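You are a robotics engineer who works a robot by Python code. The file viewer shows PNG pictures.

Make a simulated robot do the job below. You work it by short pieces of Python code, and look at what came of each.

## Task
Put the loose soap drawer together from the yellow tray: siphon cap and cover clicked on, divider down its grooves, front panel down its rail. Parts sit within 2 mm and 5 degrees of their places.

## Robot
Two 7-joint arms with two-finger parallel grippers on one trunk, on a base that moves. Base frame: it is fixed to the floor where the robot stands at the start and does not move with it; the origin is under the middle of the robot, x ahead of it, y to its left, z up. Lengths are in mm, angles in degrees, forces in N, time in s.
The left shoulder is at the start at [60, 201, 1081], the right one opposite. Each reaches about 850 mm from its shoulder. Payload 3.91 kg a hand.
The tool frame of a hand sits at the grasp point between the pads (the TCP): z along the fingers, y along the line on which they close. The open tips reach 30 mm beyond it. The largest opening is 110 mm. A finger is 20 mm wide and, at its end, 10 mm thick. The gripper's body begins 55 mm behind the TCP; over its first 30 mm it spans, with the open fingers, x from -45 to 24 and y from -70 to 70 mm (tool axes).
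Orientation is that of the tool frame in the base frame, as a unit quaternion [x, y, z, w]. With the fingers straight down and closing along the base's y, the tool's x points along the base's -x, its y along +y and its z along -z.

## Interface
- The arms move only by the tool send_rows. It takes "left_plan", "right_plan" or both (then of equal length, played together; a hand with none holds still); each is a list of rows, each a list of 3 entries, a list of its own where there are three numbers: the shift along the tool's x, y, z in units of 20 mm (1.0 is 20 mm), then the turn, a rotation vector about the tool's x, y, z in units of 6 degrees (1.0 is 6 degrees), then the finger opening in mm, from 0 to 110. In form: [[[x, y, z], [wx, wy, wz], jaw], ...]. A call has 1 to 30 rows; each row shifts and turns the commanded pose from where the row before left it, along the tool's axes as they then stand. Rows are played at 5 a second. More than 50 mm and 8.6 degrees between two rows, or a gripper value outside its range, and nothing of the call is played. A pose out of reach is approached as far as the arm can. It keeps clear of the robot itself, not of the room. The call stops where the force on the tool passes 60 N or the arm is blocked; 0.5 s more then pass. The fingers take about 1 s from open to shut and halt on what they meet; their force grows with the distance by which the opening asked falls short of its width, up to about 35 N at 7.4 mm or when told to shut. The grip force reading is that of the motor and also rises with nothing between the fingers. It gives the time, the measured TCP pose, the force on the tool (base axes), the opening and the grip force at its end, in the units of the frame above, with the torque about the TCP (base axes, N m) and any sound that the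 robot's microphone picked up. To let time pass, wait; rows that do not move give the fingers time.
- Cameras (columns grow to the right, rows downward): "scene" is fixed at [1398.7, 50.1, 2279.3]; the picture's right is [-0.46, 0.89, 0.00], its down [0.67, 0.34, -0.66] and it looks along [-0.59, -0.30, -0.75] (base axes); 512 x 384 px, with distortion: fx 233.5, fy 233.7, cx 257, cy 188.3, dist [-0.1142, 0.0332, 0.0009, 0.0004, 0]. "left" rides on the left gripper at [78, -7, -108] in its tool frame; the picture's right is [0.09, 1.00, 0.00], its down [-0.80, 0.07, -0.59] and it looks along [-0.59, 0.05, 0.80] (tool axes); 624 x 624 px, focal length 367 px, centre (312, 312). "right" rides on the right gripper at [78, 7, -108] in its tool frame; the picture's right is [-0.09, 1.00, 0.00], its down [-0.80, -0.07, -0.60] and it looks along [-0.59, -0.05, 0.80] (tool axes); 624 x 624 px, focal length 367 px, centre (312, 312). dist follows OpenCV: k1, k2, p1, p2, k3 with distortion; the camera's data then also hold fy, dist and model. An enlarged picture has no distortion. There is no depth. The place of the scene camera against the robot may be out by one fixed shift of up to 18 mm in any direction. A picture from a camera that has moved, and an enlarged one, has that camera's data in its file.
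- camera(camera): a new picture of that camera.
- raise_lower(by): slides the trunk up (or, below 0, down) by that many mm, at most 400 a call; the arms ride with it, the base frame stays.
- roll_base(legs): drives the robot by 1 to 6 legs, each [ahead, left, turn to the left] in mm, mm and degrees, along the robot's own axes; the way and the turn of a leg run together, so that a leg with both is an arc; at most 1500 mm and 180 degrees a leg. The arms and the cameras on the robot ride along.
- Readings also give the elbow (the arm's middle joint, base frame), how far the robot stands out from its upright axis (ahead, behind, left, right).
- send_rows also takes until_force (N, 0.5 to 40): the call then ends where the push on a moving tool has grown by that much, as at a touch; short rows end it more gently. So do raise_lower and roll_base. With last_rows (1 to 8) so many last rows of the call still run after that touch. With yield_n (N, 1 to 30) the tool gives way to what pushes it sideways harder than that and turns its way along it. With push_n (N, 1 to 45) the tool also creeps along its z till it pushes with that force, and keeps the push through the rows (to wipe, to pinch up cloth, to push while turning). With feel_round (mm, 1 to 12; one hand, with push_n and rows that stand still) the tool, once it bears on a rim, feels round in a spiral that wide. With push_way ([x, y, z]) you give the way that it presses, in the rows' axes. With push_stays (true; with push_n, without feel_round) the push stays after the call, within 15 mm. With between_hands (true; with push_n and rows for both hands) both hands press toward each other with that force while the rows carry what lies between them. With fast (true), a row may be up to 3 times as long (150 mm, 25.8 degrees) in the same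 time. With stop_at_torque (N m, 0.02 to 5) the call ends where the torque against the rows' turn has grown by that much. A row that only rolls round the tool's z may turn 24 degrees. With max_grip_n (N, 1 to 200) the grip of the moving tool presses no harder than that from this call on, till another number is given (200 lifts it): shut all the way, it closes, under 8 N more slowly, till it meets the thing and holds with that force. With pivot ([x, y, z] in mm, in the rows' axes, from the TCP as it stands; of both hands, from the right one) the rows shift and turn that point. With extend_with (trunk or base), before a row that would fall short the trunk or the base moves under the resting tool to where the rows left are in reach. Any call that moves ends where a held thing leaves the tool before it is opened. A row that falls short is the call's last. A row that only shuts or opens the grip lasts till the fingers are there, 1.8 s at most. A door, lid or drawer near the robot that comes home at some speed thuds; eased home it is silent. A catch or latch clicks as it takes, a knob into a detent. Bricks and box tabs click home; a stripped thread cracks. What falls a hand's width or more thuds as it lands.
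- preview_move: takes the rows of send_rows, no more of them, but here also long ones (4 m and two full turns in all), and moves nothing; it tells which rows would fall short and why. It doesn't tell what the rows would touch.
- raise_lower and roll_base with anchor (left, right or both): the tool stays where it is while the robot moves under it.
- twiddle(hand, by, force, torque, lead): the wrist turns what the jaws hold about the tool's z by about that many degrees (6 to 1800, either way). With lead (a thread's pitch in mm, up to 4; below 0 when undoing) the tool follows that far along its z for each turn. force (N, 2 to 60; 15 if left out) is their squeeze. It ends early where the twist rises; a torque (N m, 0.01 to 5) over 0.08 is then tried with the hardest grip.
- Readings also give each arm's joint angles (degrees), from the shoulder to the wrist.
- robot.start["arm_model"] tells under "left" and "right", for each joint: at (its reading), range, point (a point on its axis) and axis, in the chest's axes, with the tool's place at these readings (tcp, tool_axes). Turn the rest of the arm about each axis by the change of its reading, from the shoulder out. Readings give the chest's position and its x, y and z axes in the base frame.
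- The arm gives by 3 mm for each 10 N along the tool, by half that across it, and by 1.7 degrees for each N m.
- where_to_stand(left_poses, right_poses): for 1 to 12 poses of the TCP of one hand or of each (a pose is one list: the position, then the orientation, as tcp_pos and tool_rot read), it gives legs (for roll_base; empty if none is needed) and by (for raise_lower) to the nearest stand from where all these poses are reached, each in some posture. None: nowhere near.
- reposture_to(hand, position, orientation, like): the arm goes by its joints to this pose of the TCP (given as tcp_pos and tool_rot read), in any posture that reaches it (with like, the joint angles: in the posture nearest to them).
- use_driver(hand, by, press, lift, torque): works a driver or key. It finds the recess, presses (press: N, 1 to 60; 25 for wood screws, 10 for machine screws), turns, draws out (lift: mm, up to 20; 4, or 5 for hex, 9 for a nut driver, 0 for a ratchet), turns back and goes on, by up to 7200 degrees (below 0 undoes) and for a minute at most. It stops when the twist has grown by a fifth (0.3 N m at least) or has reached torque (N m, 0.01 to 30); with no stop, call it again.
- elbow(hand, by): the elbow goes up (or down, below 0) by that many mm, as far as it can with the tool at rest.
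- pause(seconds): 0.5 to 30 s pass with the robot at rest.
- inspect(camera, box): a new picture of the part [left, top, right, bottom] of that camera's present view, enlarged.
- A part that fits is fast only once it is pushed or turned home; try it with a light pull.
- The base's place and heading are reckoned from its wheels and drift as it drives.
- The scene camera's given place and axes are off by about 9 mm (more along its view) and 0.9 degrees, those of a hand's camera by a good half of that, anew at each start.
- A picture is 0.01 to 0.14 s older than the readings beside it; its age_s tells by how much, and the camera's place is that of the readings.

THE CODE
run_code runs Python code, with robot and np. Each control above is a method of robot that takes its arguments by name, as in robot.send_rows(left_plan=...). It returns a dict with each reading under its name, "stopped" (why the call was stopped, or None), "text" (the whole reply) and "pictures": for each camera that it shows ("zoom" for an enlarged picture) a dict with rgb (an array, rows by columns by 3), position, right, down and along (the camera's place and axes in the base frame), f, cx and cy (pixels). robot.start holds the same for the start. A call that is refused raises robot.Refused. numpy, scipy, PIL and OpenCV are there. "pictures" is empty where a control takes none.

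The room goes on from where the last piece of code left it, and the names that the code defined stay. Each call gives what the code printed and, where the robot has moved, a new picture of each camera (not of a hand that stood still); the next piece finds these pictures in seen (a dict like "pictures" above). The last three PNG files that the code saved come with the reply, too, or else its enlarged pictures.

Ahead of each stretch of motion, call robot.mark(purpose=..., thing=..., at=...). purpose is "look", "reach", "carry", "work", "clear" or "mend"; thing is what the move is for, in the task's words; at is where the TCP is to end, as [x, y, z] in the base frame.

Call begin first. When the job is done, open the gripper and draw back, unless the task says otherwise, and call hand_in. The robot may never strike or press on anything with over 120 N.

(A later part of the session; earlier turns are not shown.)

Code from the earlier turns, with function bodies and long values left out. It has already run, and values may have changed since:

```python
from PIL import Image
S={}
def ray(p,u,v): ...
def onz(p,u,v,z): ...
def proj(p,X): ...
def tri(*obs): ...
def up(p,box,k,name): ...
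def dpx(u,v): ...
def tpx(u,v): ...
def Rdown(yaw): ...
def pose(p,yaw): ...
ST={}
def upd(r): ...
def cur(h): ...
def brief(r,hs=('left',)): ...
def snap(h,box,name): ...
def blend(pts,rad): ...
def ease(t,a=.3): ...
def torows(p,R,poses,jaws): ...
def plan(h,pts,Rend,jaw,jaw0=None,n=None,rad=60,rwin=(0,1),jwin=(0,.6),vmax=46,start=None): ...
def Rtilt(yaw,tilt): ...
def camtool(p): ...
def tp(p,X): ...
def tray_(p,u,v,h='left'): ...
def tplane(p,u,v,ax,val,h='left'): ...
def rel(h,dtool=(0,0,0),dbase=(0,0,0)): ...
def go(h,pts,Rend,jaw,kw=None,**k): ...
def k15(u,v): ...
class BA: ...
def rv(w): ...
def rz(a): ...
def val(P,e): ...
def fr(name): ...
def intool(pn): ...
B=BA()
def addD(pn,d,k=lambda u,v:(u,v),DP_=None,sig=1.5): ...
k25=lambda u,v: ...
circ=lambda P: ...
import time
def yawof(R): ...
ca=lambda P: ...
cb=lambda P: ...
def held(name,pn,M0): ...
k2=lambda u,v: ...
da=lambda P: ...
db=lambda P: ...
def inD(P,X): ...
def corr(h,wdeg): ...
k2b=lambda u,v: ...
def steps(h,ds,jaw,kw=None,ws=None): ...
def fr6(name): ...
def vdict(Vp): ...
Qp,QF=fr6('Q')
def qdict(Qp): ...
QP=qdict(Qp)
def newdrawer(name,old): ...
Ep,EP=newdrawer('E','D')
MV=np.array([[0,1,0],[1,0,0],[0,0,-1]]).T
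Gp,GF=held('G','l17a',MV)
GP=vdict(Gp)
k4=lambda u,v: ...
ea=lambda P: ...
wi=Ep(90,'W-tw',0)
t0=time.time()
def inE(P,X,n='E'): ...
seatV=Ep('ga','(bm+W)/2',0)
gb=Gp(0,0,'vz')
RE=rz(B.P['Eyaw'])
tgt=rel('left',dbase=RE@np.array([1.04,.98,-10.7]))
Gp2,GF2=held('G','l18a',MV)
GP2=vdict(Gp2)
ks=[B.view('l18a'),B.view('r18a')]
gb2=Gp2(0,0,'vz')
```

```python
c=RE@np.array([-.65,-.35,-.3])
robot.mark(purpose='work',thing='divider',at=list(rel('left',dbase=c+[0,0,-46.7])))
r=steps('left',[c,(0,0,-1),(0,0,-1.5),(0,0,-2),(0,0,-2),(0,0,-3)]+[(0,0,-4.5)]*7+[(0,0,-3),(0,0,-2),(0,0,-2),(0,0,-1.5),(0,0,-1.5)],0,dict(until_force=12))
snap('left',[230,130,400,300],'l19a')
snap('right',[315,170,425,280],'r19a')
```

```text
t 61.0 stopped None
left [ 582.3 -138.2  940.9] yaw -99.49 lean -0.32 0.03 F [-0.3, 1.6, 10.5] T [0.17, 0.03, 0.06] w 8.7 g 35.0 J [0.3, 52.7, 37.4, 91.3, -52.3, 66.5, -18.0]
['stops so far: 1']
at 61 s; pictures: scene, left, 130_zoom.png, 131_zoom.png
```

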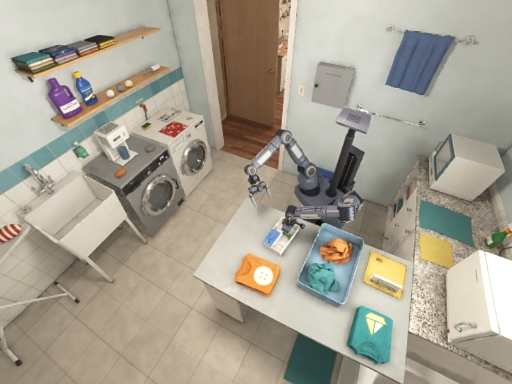

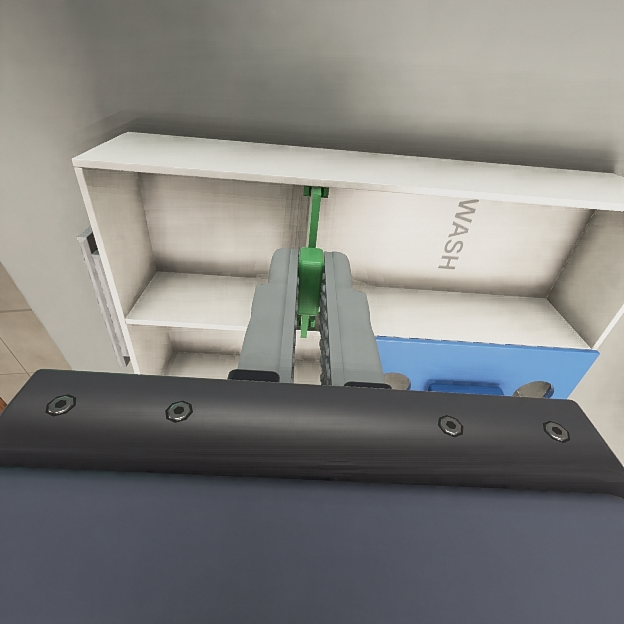

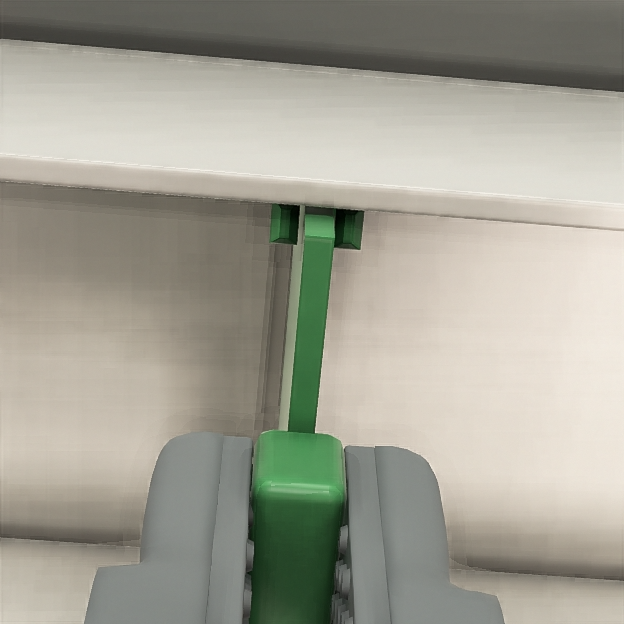

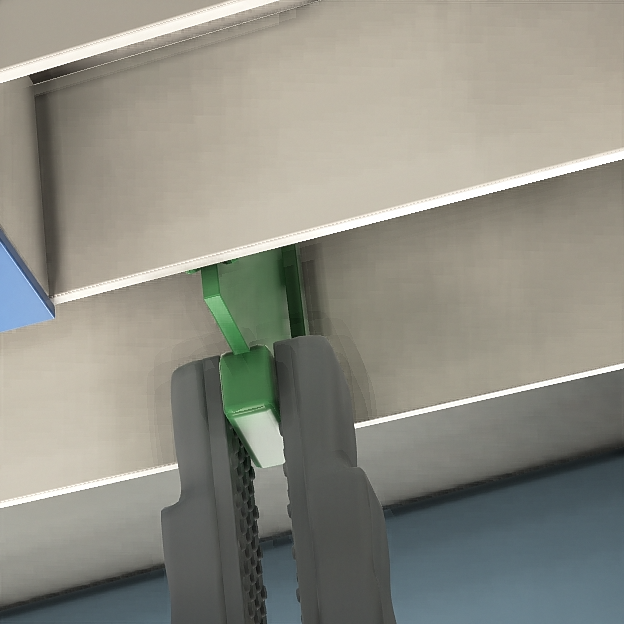

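```python
snap('left',[60,110,310,360],'l19b'); snap('left',[404,165,624,385],'l19c');snap('right',[345,85,495,235],'r19b'); snap('right',[175,140,335,300],'r19c')
Image.fromarray(np.hstack([S['l19b']['rgb'],S['l19c']['rgb']])).save('a.png')
Image.fromarray(np.hstack([S['r19b']['rgb'],S['r19c']['rgb']])).save('b.png')
up(S['r19a'],(170,230,330,390),4,'c.png')
```

```text
at 61 s; pictures: a.png, b.png, c.png
```

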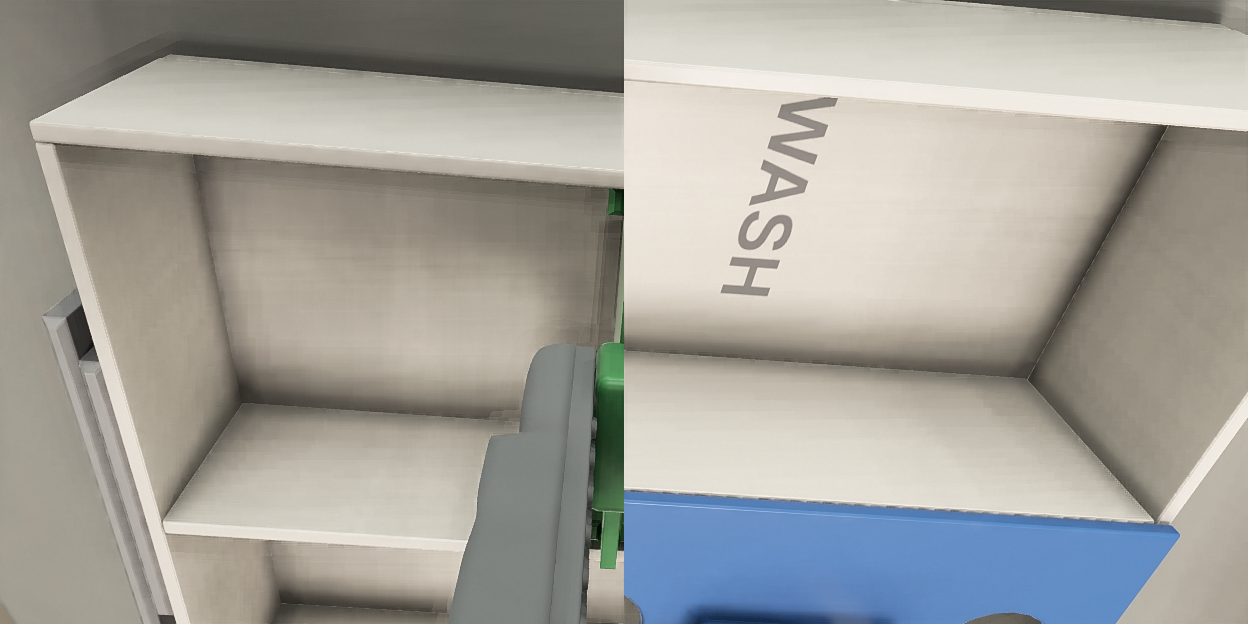

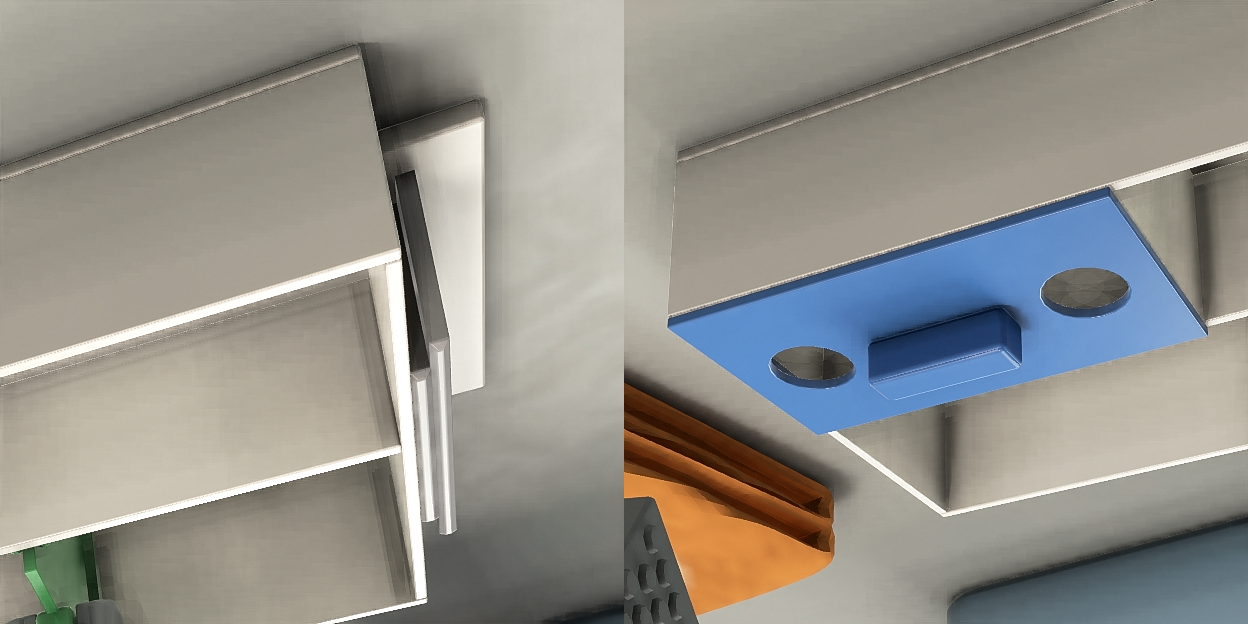

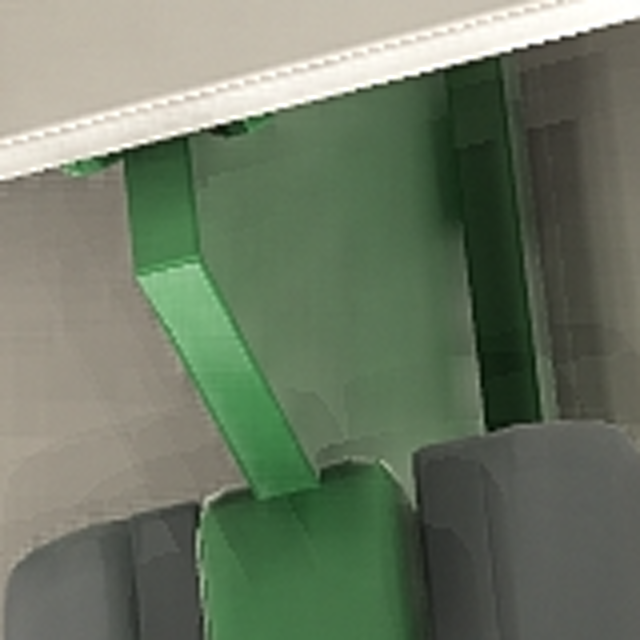

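```python
Fp,FP=newdrawer('F','E')
for c in ('x','y','z','rx','ry','rz'): B.par('J'+c,B.P['G'+c],1.5)
Jp,JF=held('J','l19a',MV); JP=vdict(Jp)
addD('l19a',{'-+t':(304,236),'++t':(334,238)},DP_=JP)
addD('l19b',{'--t':(600,568),'+-t':(615,569)},DP_=JP)
addD('r19a',{'+-t':(135,277),'--t':(201,260)},lambda u,v:(170+(u+.5)/4-.5,230+(v+.5)/4-.5),DP_=JP)
addD('l19b',dict(FL=(29,122),wFR=(241,403),pFR=(279,603),wFRt=(164,519),ro_p=(42,316)),DP_=FP)
addD('l19c',dict(wBR=(1028-624,379)),DP_=FP)
addD('r19b',dict(FR=(400,249),FL=(427,602),FRb=(359,43),ro_m=(449,338),ro_p=(457,531)),DP_=FP)
addD('r19c',dict(BL=(944-624,516)),DP_=FP)
ks=[B.view('l19a'),B.view('r19a')]
B.solve(verbose=3,free=lambda n:n[0] in 'FJ' or any(n.startswith(k) for k in ks))
B.show([n for n in B.P if n[0] in 'FJ'])
seatV2=Fp('ga','(bm+W)/2','zf'); jb=Jp(0,0,'vz')
print('seat - divider bottom',B.ev(lambda P:inE(P,seatV2(P)-jb(P),'F')))
print('axes',B.ev(lambda P:57.3*np.array([inE(P,JF(P)[1][:,0],'F')[1],*inE(P,JF(P)[1][:,2],'F')[:2]])))
# panel as seen from the scene camera
snap('scene',[362,268,410,304],'sp')
up(S['sp'],(0,0,512,384),2,'a.png')
```

```text
rms 0.5290769337598692
   r2a sBL [200. 418.] [-4.6  0. ]
   r5 sBL [239. 367.] [-3.5  0.6]
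   l11cov s [436. 505.] [5.5]
   l1pan f- [ 19. 416.] [1.  3.4]
Fx 477.51±0.50, Fy -224.41±0.56, Fz 909.87±0.44, Fyaw -8.99±0.10, Jx -0.32±0.25, Jy -0.12±0.10, Jz 26.37±0.48, Jrx -0.40±1.46, Jry 0.08±0.58, Jrz -0.13±0.17
seat - divider bottom (array([ 0.05,  0.09, -0.33]), array([1.31, 0.72, 0.4 ]))
axes (array([-0.3 , -0.1 , -0.09]), array([0.2 , 1.46, 0.59]))
at 61 s; pictures: a.png
```

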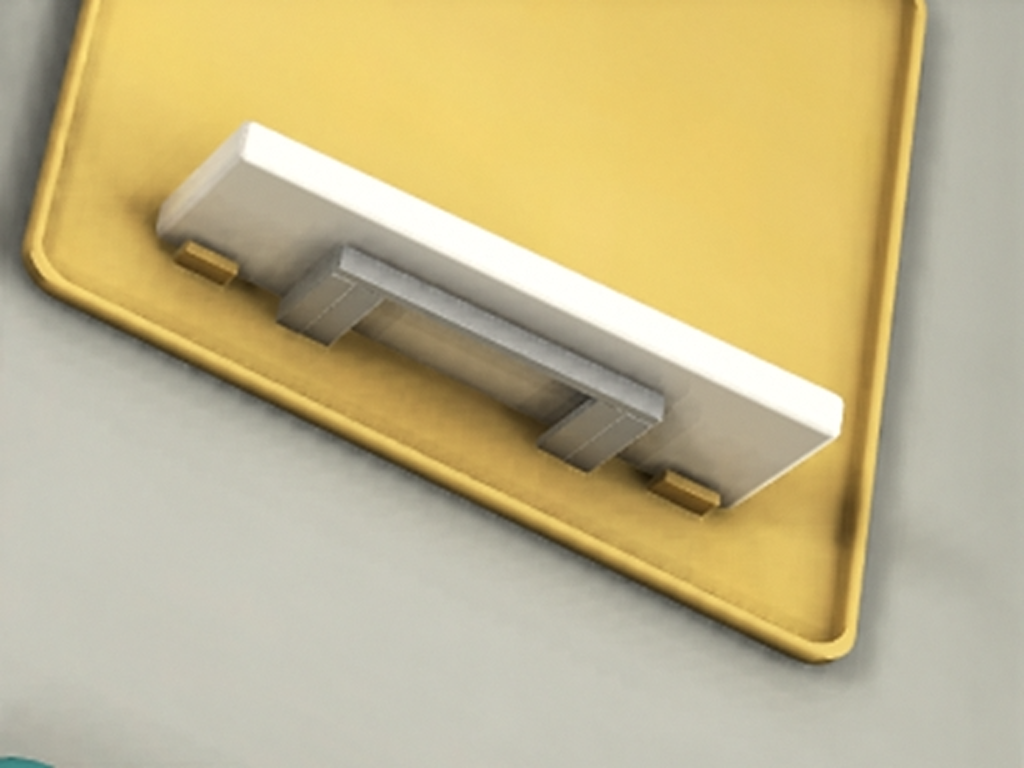

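```python
robot.mark(purpose='clear',thing='divider',at=list(rel('left',dbase=(0,0,3))))
r=robot.send_rows(left_plan=[[[0,0,-3/20],[0,0,0],0],[[0,0,0],[0,0,0],24]]); brief(r)
p,R=cur('left')
if ST['left_grip_width']>20:
    tgt=np.array([635,519.5,995.])
    rows=plan('left',[p+[0,0,105],[600,180,1045],[635,519.5,1045],tgt],Rdown(-92.05),34,jaw0=24,jwin=(.3,.7),rwin=(.2,.9),rad=[70,200,45])
    pv=robot.preview_move(left_plan=rows)['text']; print(len(rows),pv)
    if 'every row' in pv:
        robot.mark(purpose='reach',thing='front panel',at=list(tgt))
        r=robot.send_rows(left_plan=rows); brief(r)
        snap('right',[330,95,490,255],'r20')
        snap('left',[145,40,485,380],'l20pan')
        snap('left',[245,130,405,290],'l20a')
```

```text
t 61.9 stopped None
left [ 582.2 -138.3  940.7] yaw -99.49 lean -0.31 0.19 F [-0.2, 0.1, -0.3] T [0.01, -0.02, -0.03] w 24.0 g 0.1 J [0.3, 52.8, 37.4, 91.3, -52.2, 66.6, -18.2]
22 every row is in reach
t 67.3 stopped None
left [632.1 520.5 995.9] yaw -91.94 lean -0.08 -0.08 F [-1.1, -1.1, 0.3] T [-0.01, -0.01, 0.03] w 33.6 g 0.1 J [77.3, 24.5, 24.5, 74.8, -22.7, 67.1, -120.2]
at 67 s; pictures: scene, left, 141_zoom.png, 142_zoom.png, 143_zoom.png
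```

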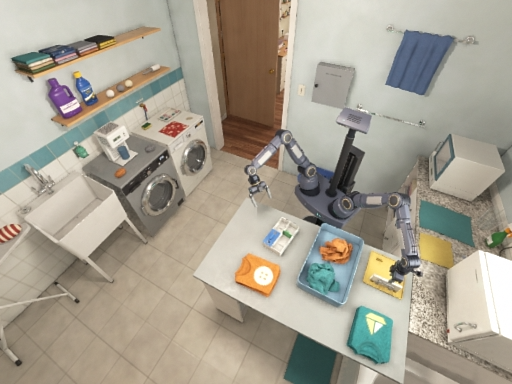

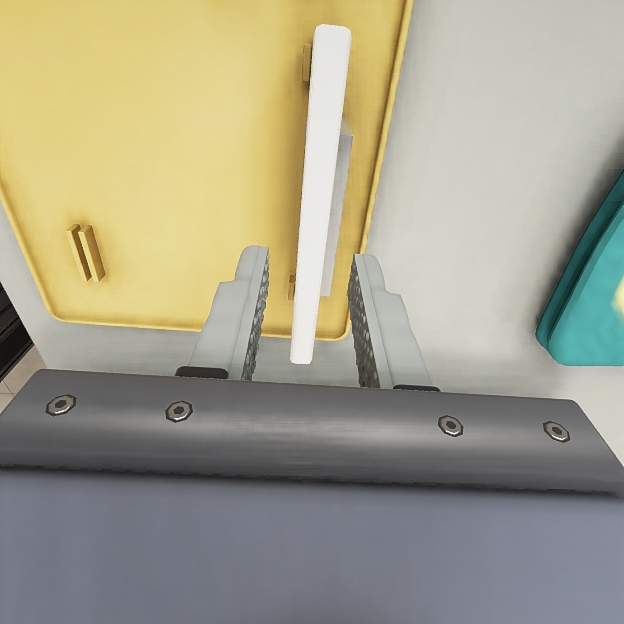

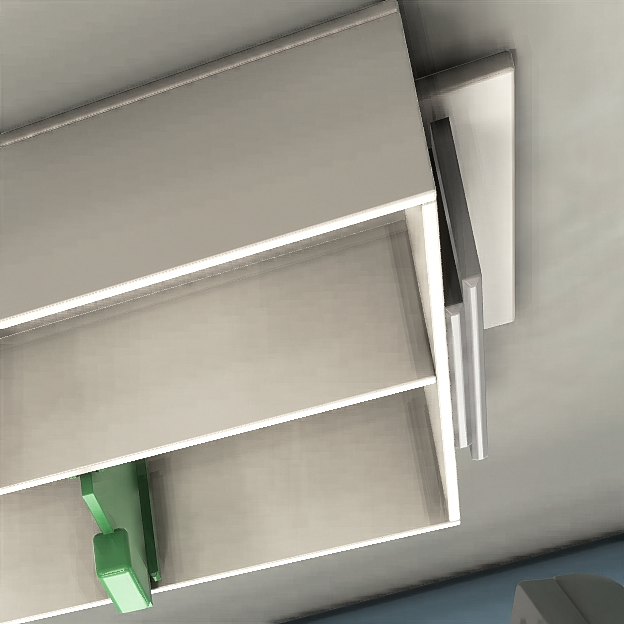

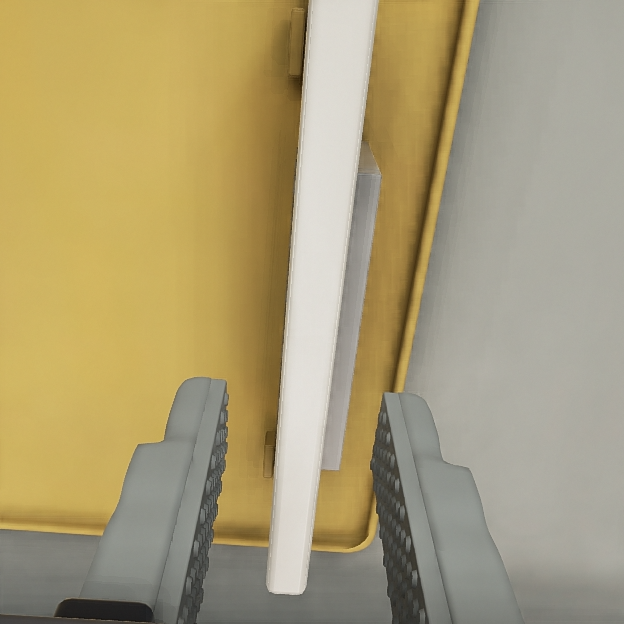

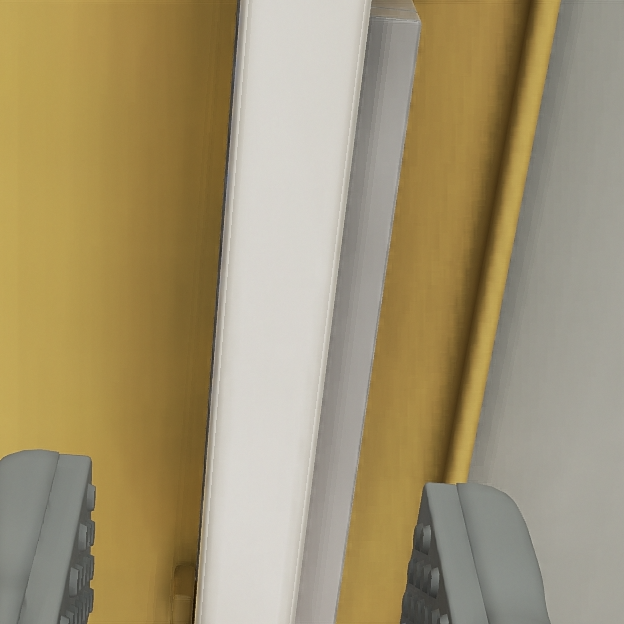

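```python
snap('left',[280,10,384,114],'l20b'); snap('left',[255,275,359,379],'l20c')
Image.fromarray(np.hstack([S['l20b']['rgb'],S['l20c']['rgb']])).save('a.png')
```

```text
at 67 s; pictures: a.png
```

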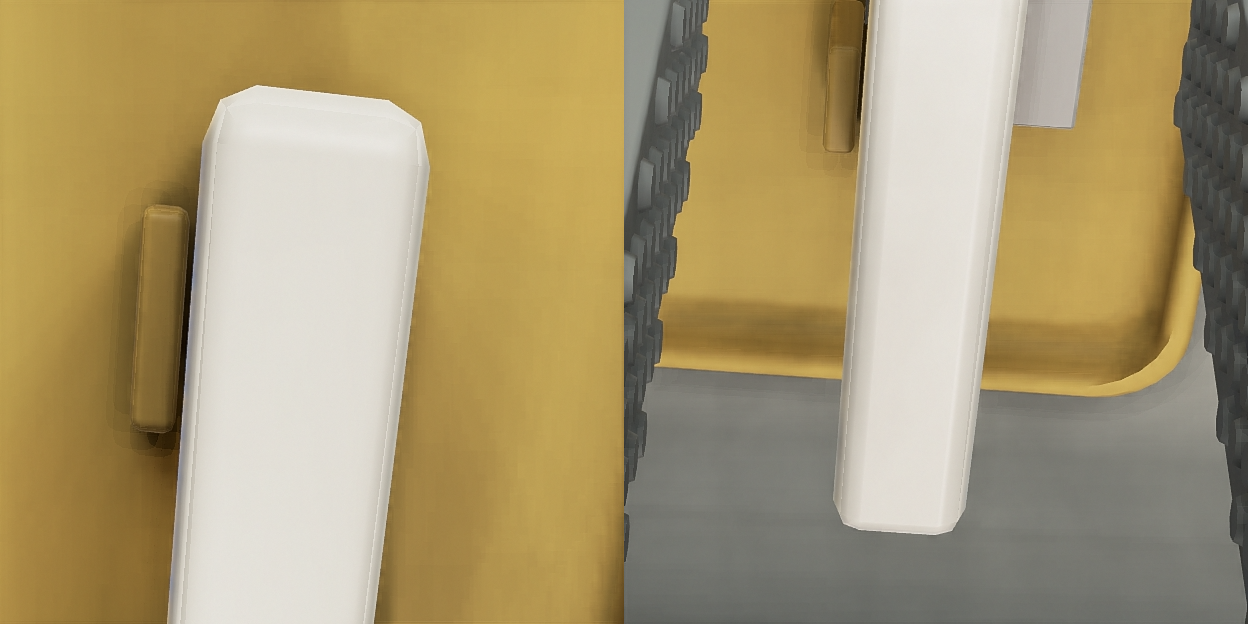

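```python
from scipy.ndimage import map_coordinates, gaussian_filter
def edge(pn,a,b,n=4,w=5):
    im=S[pn]['rgb'].astype(float); a=np.array(a,float);b=np.array(b,float); t=(b-a)/np.linalg.norm(b-a); nr=np.array([-t[1],t[0]]); out=[]
    s=np.arange(-w-1,w+1.01,.25); al=np.arange(-4,4.1,1)
    for f in np.linspace(0,1,n):
        c=a+(b-a)*f; X=c+s[:,None,None]*nr+al[None,:,None]*t
        pr=np.stack([map_coordinates(im[...,k],[X[...,1],X[...,0]],order=1,mode='nearest').mean(1) for k in range(3)],1)
        g=np.linalg.norm(gaussian_filter(pr,(2,0),order=(1,0)),axis=1); g[:4]=0;g[-4:]=0
        out.append(c+s[np.argmax(g)]*nr)
    return np.array(out)
B.obs=[o for o in B.obs if o[6] not in('f-','f+','b-','b+','ptop')]
B.par('qe',2.5,.3)
for n,v in dict(qa=20,qc=45,qz=-20,qb=-70).items(): B.par(n,v)
def qedges(Qp,QF):
    def mk(pt,ax):
        f=Qp(*pt); return lambda P:(f(P),QF(P)[1][:,ax],P['qe'])
    return dict(ft=mk(('qe',0,'-qe'),1),bt=mk(('qt-qe',0,'-qe'),1),pt=mk(('qt/2','qw-qe','-qe'),0),mt=mk(('qt/2','-qw+qe','-qe'),0),
      fp=mk(('qe','qw-qe',-30),2),fm=mk(('qe','-qw+qe',-30),2),bp=mk(('qt-qe','qw-qe',-30),2),bm=mk(('qt-qe','-qw+qe',-30),2),
      fb=mk(('qe',0,'qb+qe'),1),bb=mk(('qt-qe',0,'qb+qe'),1),pb=mk(('qt/2','qw-qe','qb+qe'),0),mb=mk(('qt/2','-qw+qe','qb+qe'),0))
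QE=qedges(Qp,QF)
def addE(pn,key,a,b,E,n=3,w=5,sig=1.5):
    pts=edge(pn,a,b,n,w); B.add(pn,pts,E[key],'cyl',sig=sig,tag=key); return pts
addE('l20b','pt',(270,86),(378,98),QE,2); addE('l20b','bt',(426,200),(377,600),QE)
addE('l20c','mt',(865-624,530),(930-624,534),QE,2); addE('l20c','bt',(1020-624,60),(968-624,490),QE); addE('l20c','ft',(841-624,390),(835-624,490),QE,2)
addE('l1pan','bt',(60,446),(400,368),QE); addE('l1pan','fp',(545,213),(595,268),QE,2); addE('l1pan','fm',(22,335),(21,400),QE,2)
addE('l8pan','bt',(54,15),(203,560),QE)
addE('l14pan','fm',(335,455),(450,582),QE); addE('l14pan','bt',(535,585),(618,462),QE,2); addE('l14pan','mt',(478,601),(510,603),QE,2)
addE('l14pan','fb',(360,315),(490,25),QE,sig=3)
QP.update(cp=Qp('qa','qc','qz'),cm=Qp('qa','-qc','qz'))
addD('l20a',dict(cp=(421,20)),DP_=QP); addD('l20c',dict(cm=(1074-624,127)),DP_=QP)
kq=B.view('l20a')
B.solve(verbose=2.5,free=lambda n:n[0] in 'Qq' or n.startswith(kq) or any(n.startswith(B.view(x)) for x in('l1pan','l8pan','l9pan','l14pan')))
B.show([n for n in B.P if n[0] in 'Qq'])
print(B.tool(kq)[0],cur('left')[0])
print('top middle - tcp',B.ev(lambda P:Qp('qt/2',0,0)(P)-P['T'][kq][0]),'foot',B.ev(lambda P:Qp('qt/2',0,-68)(P)-P['T'][kq][0]))
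print(B.ev(lambda P:P['Qyaw']-90-yawof(P['T'][kq][1])), B.tool(kq)[1][:,2]*57.3)
```

```text
rms 0.5252474220024655
   r2a sBL [200. 418.] [-4.6  0. ]
   r5 sBL [239. 367.] [-3.5  0.6]
   rfR finger [258. 112.] [-0.3  2.9]
   l11cov s [436. 505.] [5.5]
Qx 627.76±0.36, Qy 519.82±0.23, Qz 936.61±0.48, Qyaw -2.10±0.09, qt 13.94±0.13, qw 84.80±0.25, qr 45.05±0.16, q1 -38.15±0.46, q2 -55.68±0.61, Qrx -0.10±0.15, Qry -0.00±0.43, qe 2.66±0.30, qa 21.94±0.23, qc 45.82±0.19, qz -22.41±0.41, qb -71.74±0.93
[633.53 520.24 995.12] [632.1 520.5 995.9]
top middle - tcp (array([  1.19,  -0.68, -58.51]), array([0.13, 0.26, 0.52])) foot (array([   1.2 ,   -0.8 , -126.51]), array([0.49, 0.29, 0.52]))
(array([-0.17]), array([0.05])) [ -0.13  -0.12 -57.3 ]
at 67 s; pictures: none, as the robot has not moved
```

```python
tgt=rel('left',dbase=(1.2,-.7,-46.3))
robot.mark(purpose='reach',thing='front panel',at=list(tgt))
r=go('left',[tgt+[0,0,25],tgt],corr('left',[0,0,-.17]),28,jaw0=34,n=5)
snap('left',[260,30,390,160],'l21b'); snap('left',[245,290,375,420],'l21c'); snap('left',[260,150,390,280],'l21a')
Image.fromarray(np.hstack([S['l21b']['rgb'],S['l21a']['rgb'],S['l21c']['rgb']])).save('a.png')
```

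```text
t 68.6 stopped None
left [634.  519.  948.5] yaw -91.94 lean -0.24 -0.08 F [0.1, -0.7, -0.5] T [-0.02, 0.01, 0.05] w 27.5 g 0.1 J [76.9, 28.3, 23.1, 77.4, -24.4, 61.1, -118.8]
5 rows ['stops so far: 1']
at 69 s; pictures: scene, left, a.png
```

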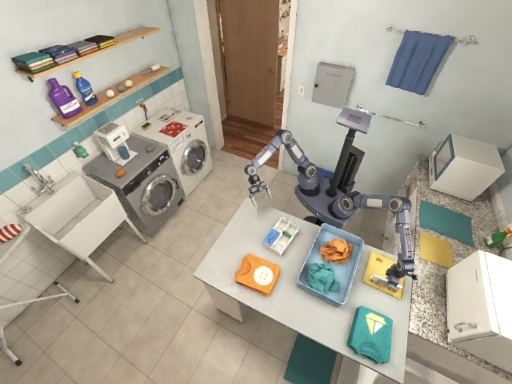

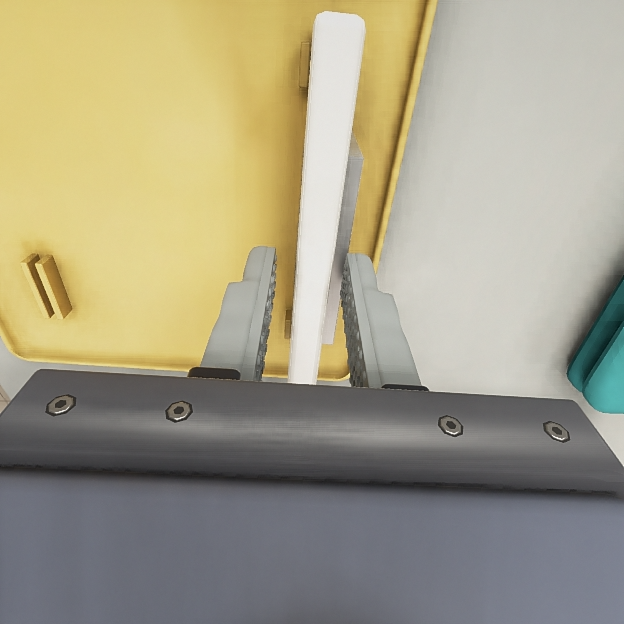

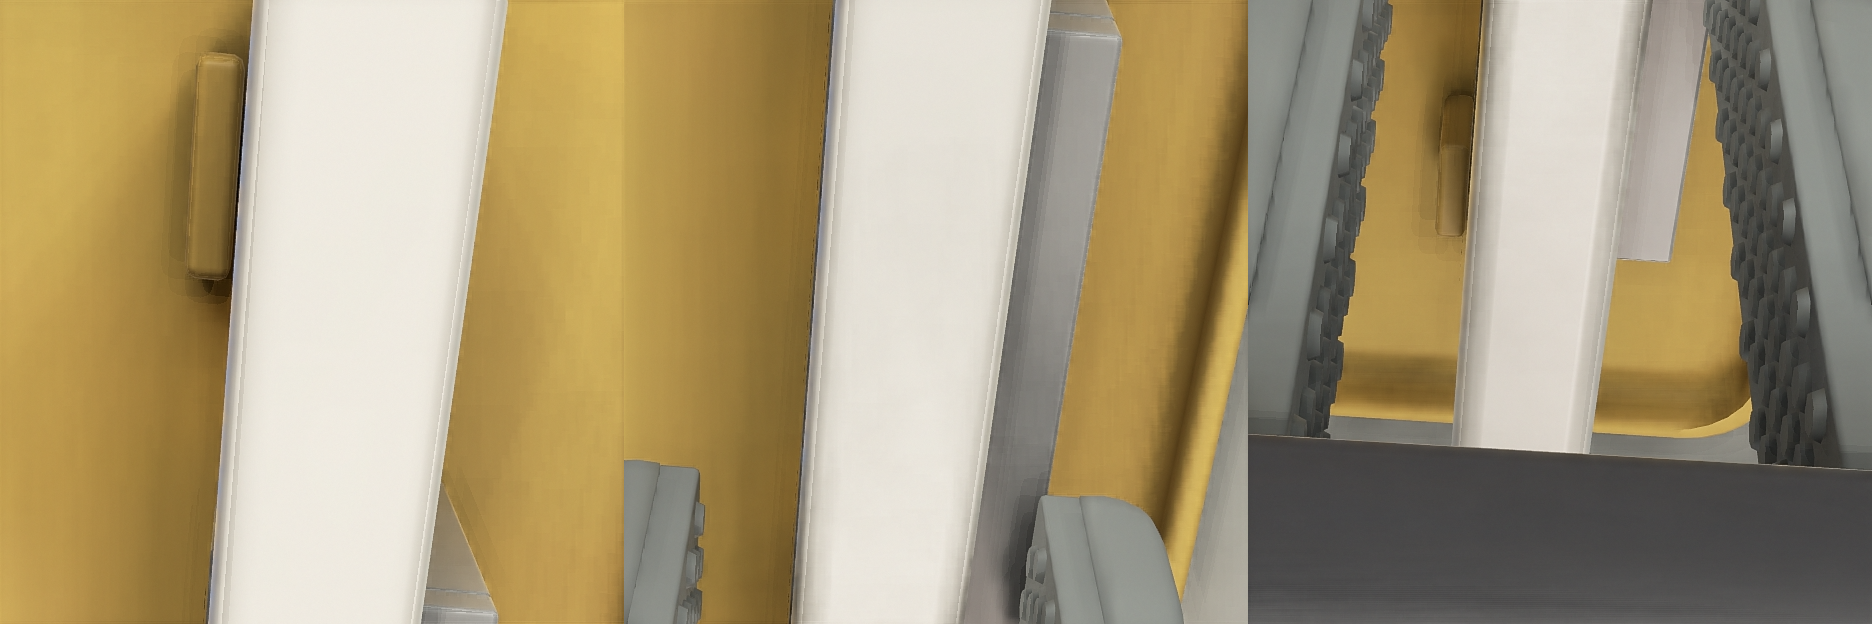

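```python
snap('left',[290,0,394,104],'l21d')
print(addE('l21d','pt',(230,68),(390,82),QE,2,w=12))
addE('l21b','bt',(505,15),(430,560),QE); addE('l21c','bt',(1614-1248,280),(1591-1248,440),QE,2); addE('l21c','ft',(1462-1248,280),(1453-1248,430),QE,2)
addD('l21a',dict(cp=(1123-624,38)),DP_=QP); addD('l21c',dict(cm=(1671-1248,261)),DP_=QP)
QP['cbp']=Qp('qa','qc','qcb'); B.par('qcb',-72,2)
addD('l21b',dict(cbp=(444,469)),DP_=QP,sig=3)
kq2=B.view('l21a')
B.solve(verbose=3,free=lambda n:n[0] in 'Qq' or any(n.startswith(B.view(x)) for x in('l1pan','l8pan','l9pan','l14pan','l20a','l21a')))
B.show([n for n in B.P if n[0] in 'Qq'])
v=B.ev(lambda P:P['T'][kq2][1].T@(Qp('qt/2',0,0)(P)-P['T'][kq2][0]))[0]; print(v)
if abs(v[1])<1.6 and v[2]-B.P['qz']>31.5:
    robot.mark(purpose='reach',thing='front panel',at=list(cur('left')[0]))
    r=robot.send_rows(left_plan=[[[0,0,0],[0,0,0],0]]); brief(r)
```

```text
[[229.96  68.5 ]
 [389.56  86.98]]
rms 0.5312537661680853
   r2a sBL [200. 418.] [-4.6  0. ]
   r5 sBL [239. 367.] [-3.5  0.6]
   l11cov s [436. 505.] [5.5]
   l21b cbp [444. 469.] [-1.6  5.2]
Qx 627.59±0.27, Qy 519.74±0.20, Qz 936.82±0.41, Qyaw -2.09±0.07, qt 13.94±0.10, qw 84.74±0.22, qr 45.05±0.15, q1 -38.31±0.43, q2 -55.96±0.52, Qrx 0.00±0.14, Qry -0.24±0.28, qe 2.61±0.29, qa 21.89±0.16, qc 45.72±0.15, qz -22.25±0.37, qb -72.02±0.86, qcb -76.09±2.00
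[ 0.85  0.76 12.18]
t 69.6 stopped None
left [634.3 518.8 948.5] yaw -91.94 lean -0.33 -0.16 F [-0.2, -0.6, 0.2] T [0.03, -0.02, 0.0] w 13.1 g 35.0 J [76.8, 28.3, 23.1, 77.3, -24.5, 61.2, -118.8]
at 70 s; pictures: scene, left, 152_zoom.png
```

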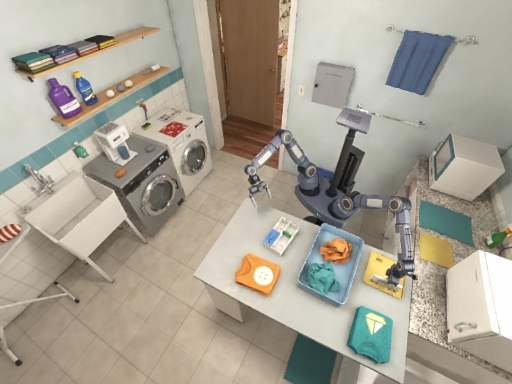

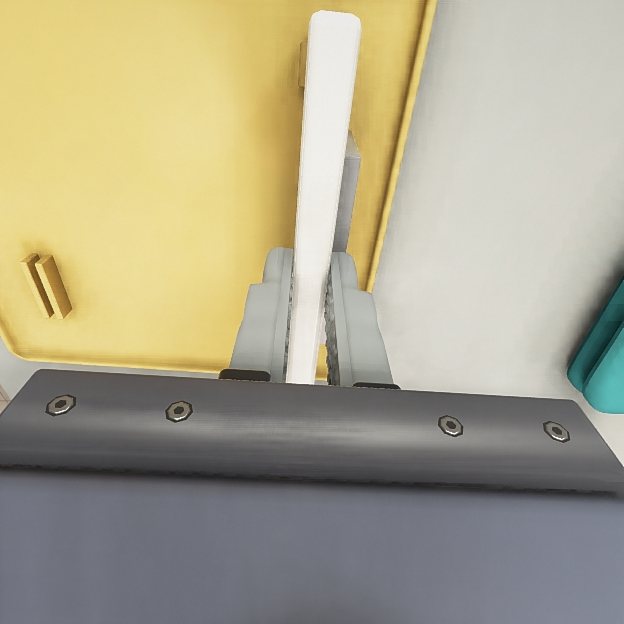

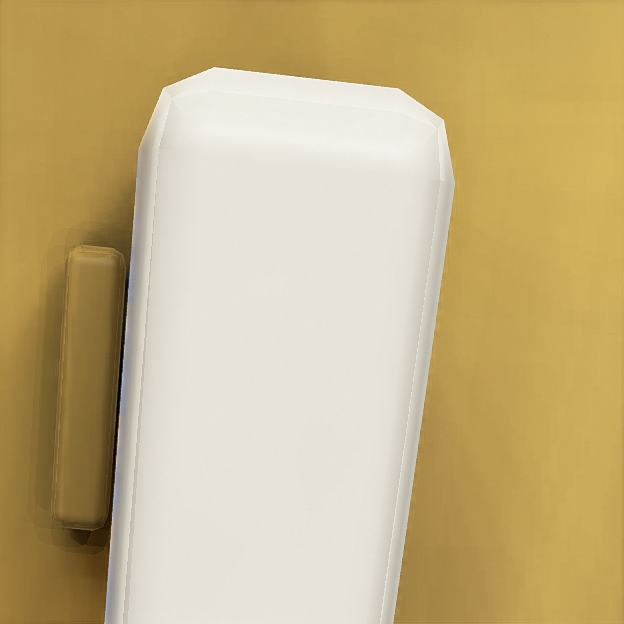

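```python
p,R=cur('left')
pc=Fp(-15.4,'W/2',0)(B.P); print(pc)
tgt=pc+[0,0,84.2+13]
rows=plan('left',[p+[0,0,125],[580,170,1075],[tgt[0],tgt[1],1072],tgt],Rdown(-99.0),0,rwin=(.25,.85),rad=[90,200,50],vmax=43)
pv=robot.preview_move(left_plan=rows)['text']; print(len(rows),pv)
robot.mark(purpose='carry',thing='front panel',at=list(tgt))
r=robot.send_rows(left_plan=rows); brief(r)
snap('left',[280,110,430,260],'l22a')
snap('right',[385,150,535,300],'r22a')
snap('right',[330,85,600,355],'r22all')
```

```text
[ 473.17 -153.24  909.87]
25 every row is in reach
t 75.5 stopped None
left [ 472.6 -153.5 1004.9] yaw -99.08 lean 0.17 0.15 F [0.8, -0.3, -0.4] T [0.01, 0.01, 0.0] w 13.0 g 35.5 J [-6.5, 45.6, 46.8, 101.4, -48.2, 71.1, -2.0]
at 76 s; pictures: scene, left, 157_zoom.png, 158_zoom.png, 159_zoom.png
```

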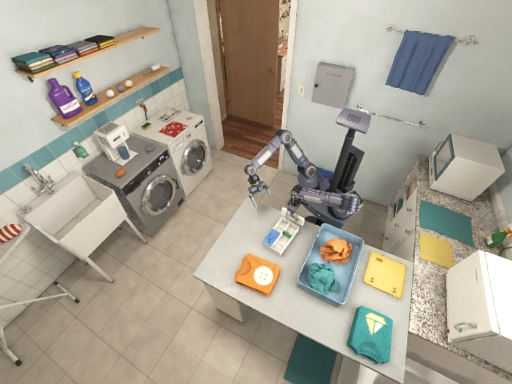

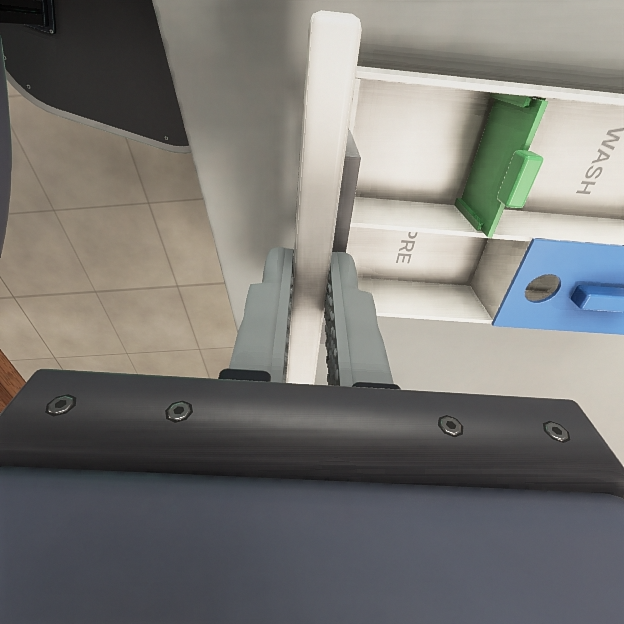

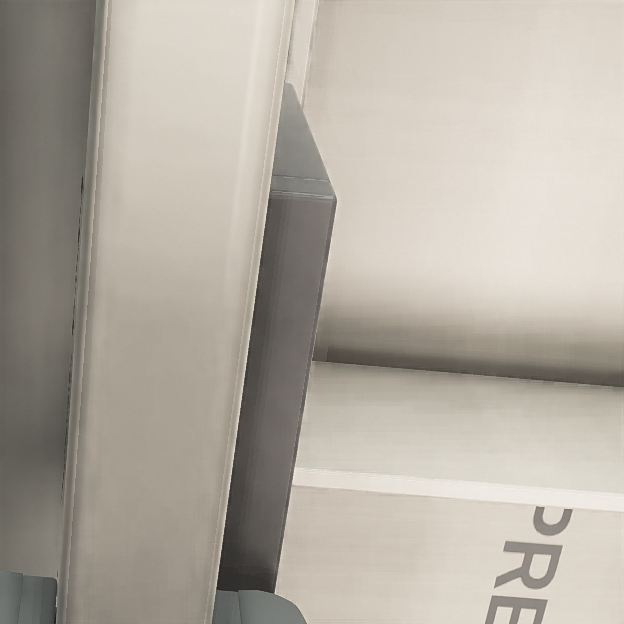

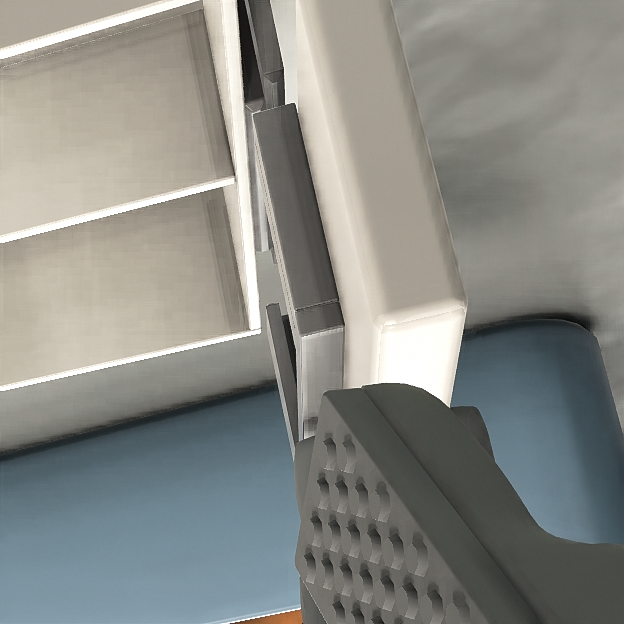

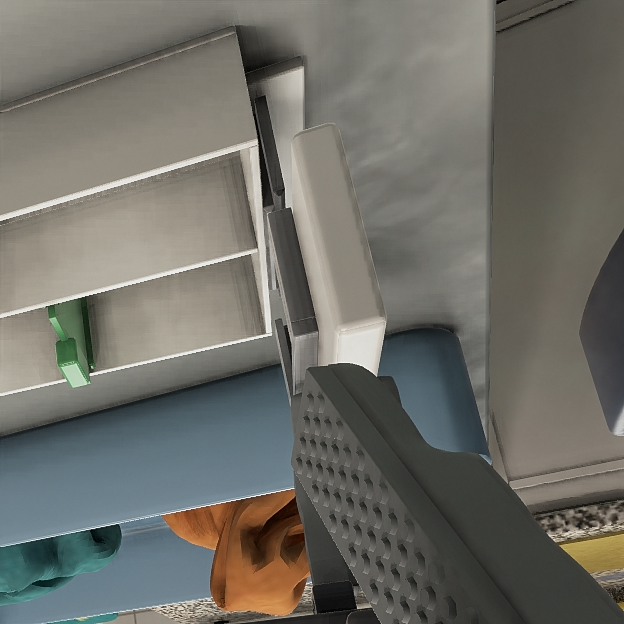

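```python
snap('right',[405,125,509,229],'r22b'); snap('right',[405,205,509,309],'r22c')
snap('right',[345,85,495,235],'r22d'); snap('right',[175,140,335,300],'r22e')
snap('left',[290,0,420,130],'l22b'); snap('left',[404,170,624,390],'l22c')
Image.fromarray(np.hstack([S['r22b']['rgb'],S['r22c']['rgb']])).save('a.png')
Image.fromarray(np.hstack([S['r22d']['rgb'],S['r22e']['rgb']])).save('b.png')
Image.fromarray(np.hstack([S['l22b']['rgb'],S['l22c']['rgb']])).save('c.png')
```

```text
at 76 s; pictures: a.png, b.png, c.png
```

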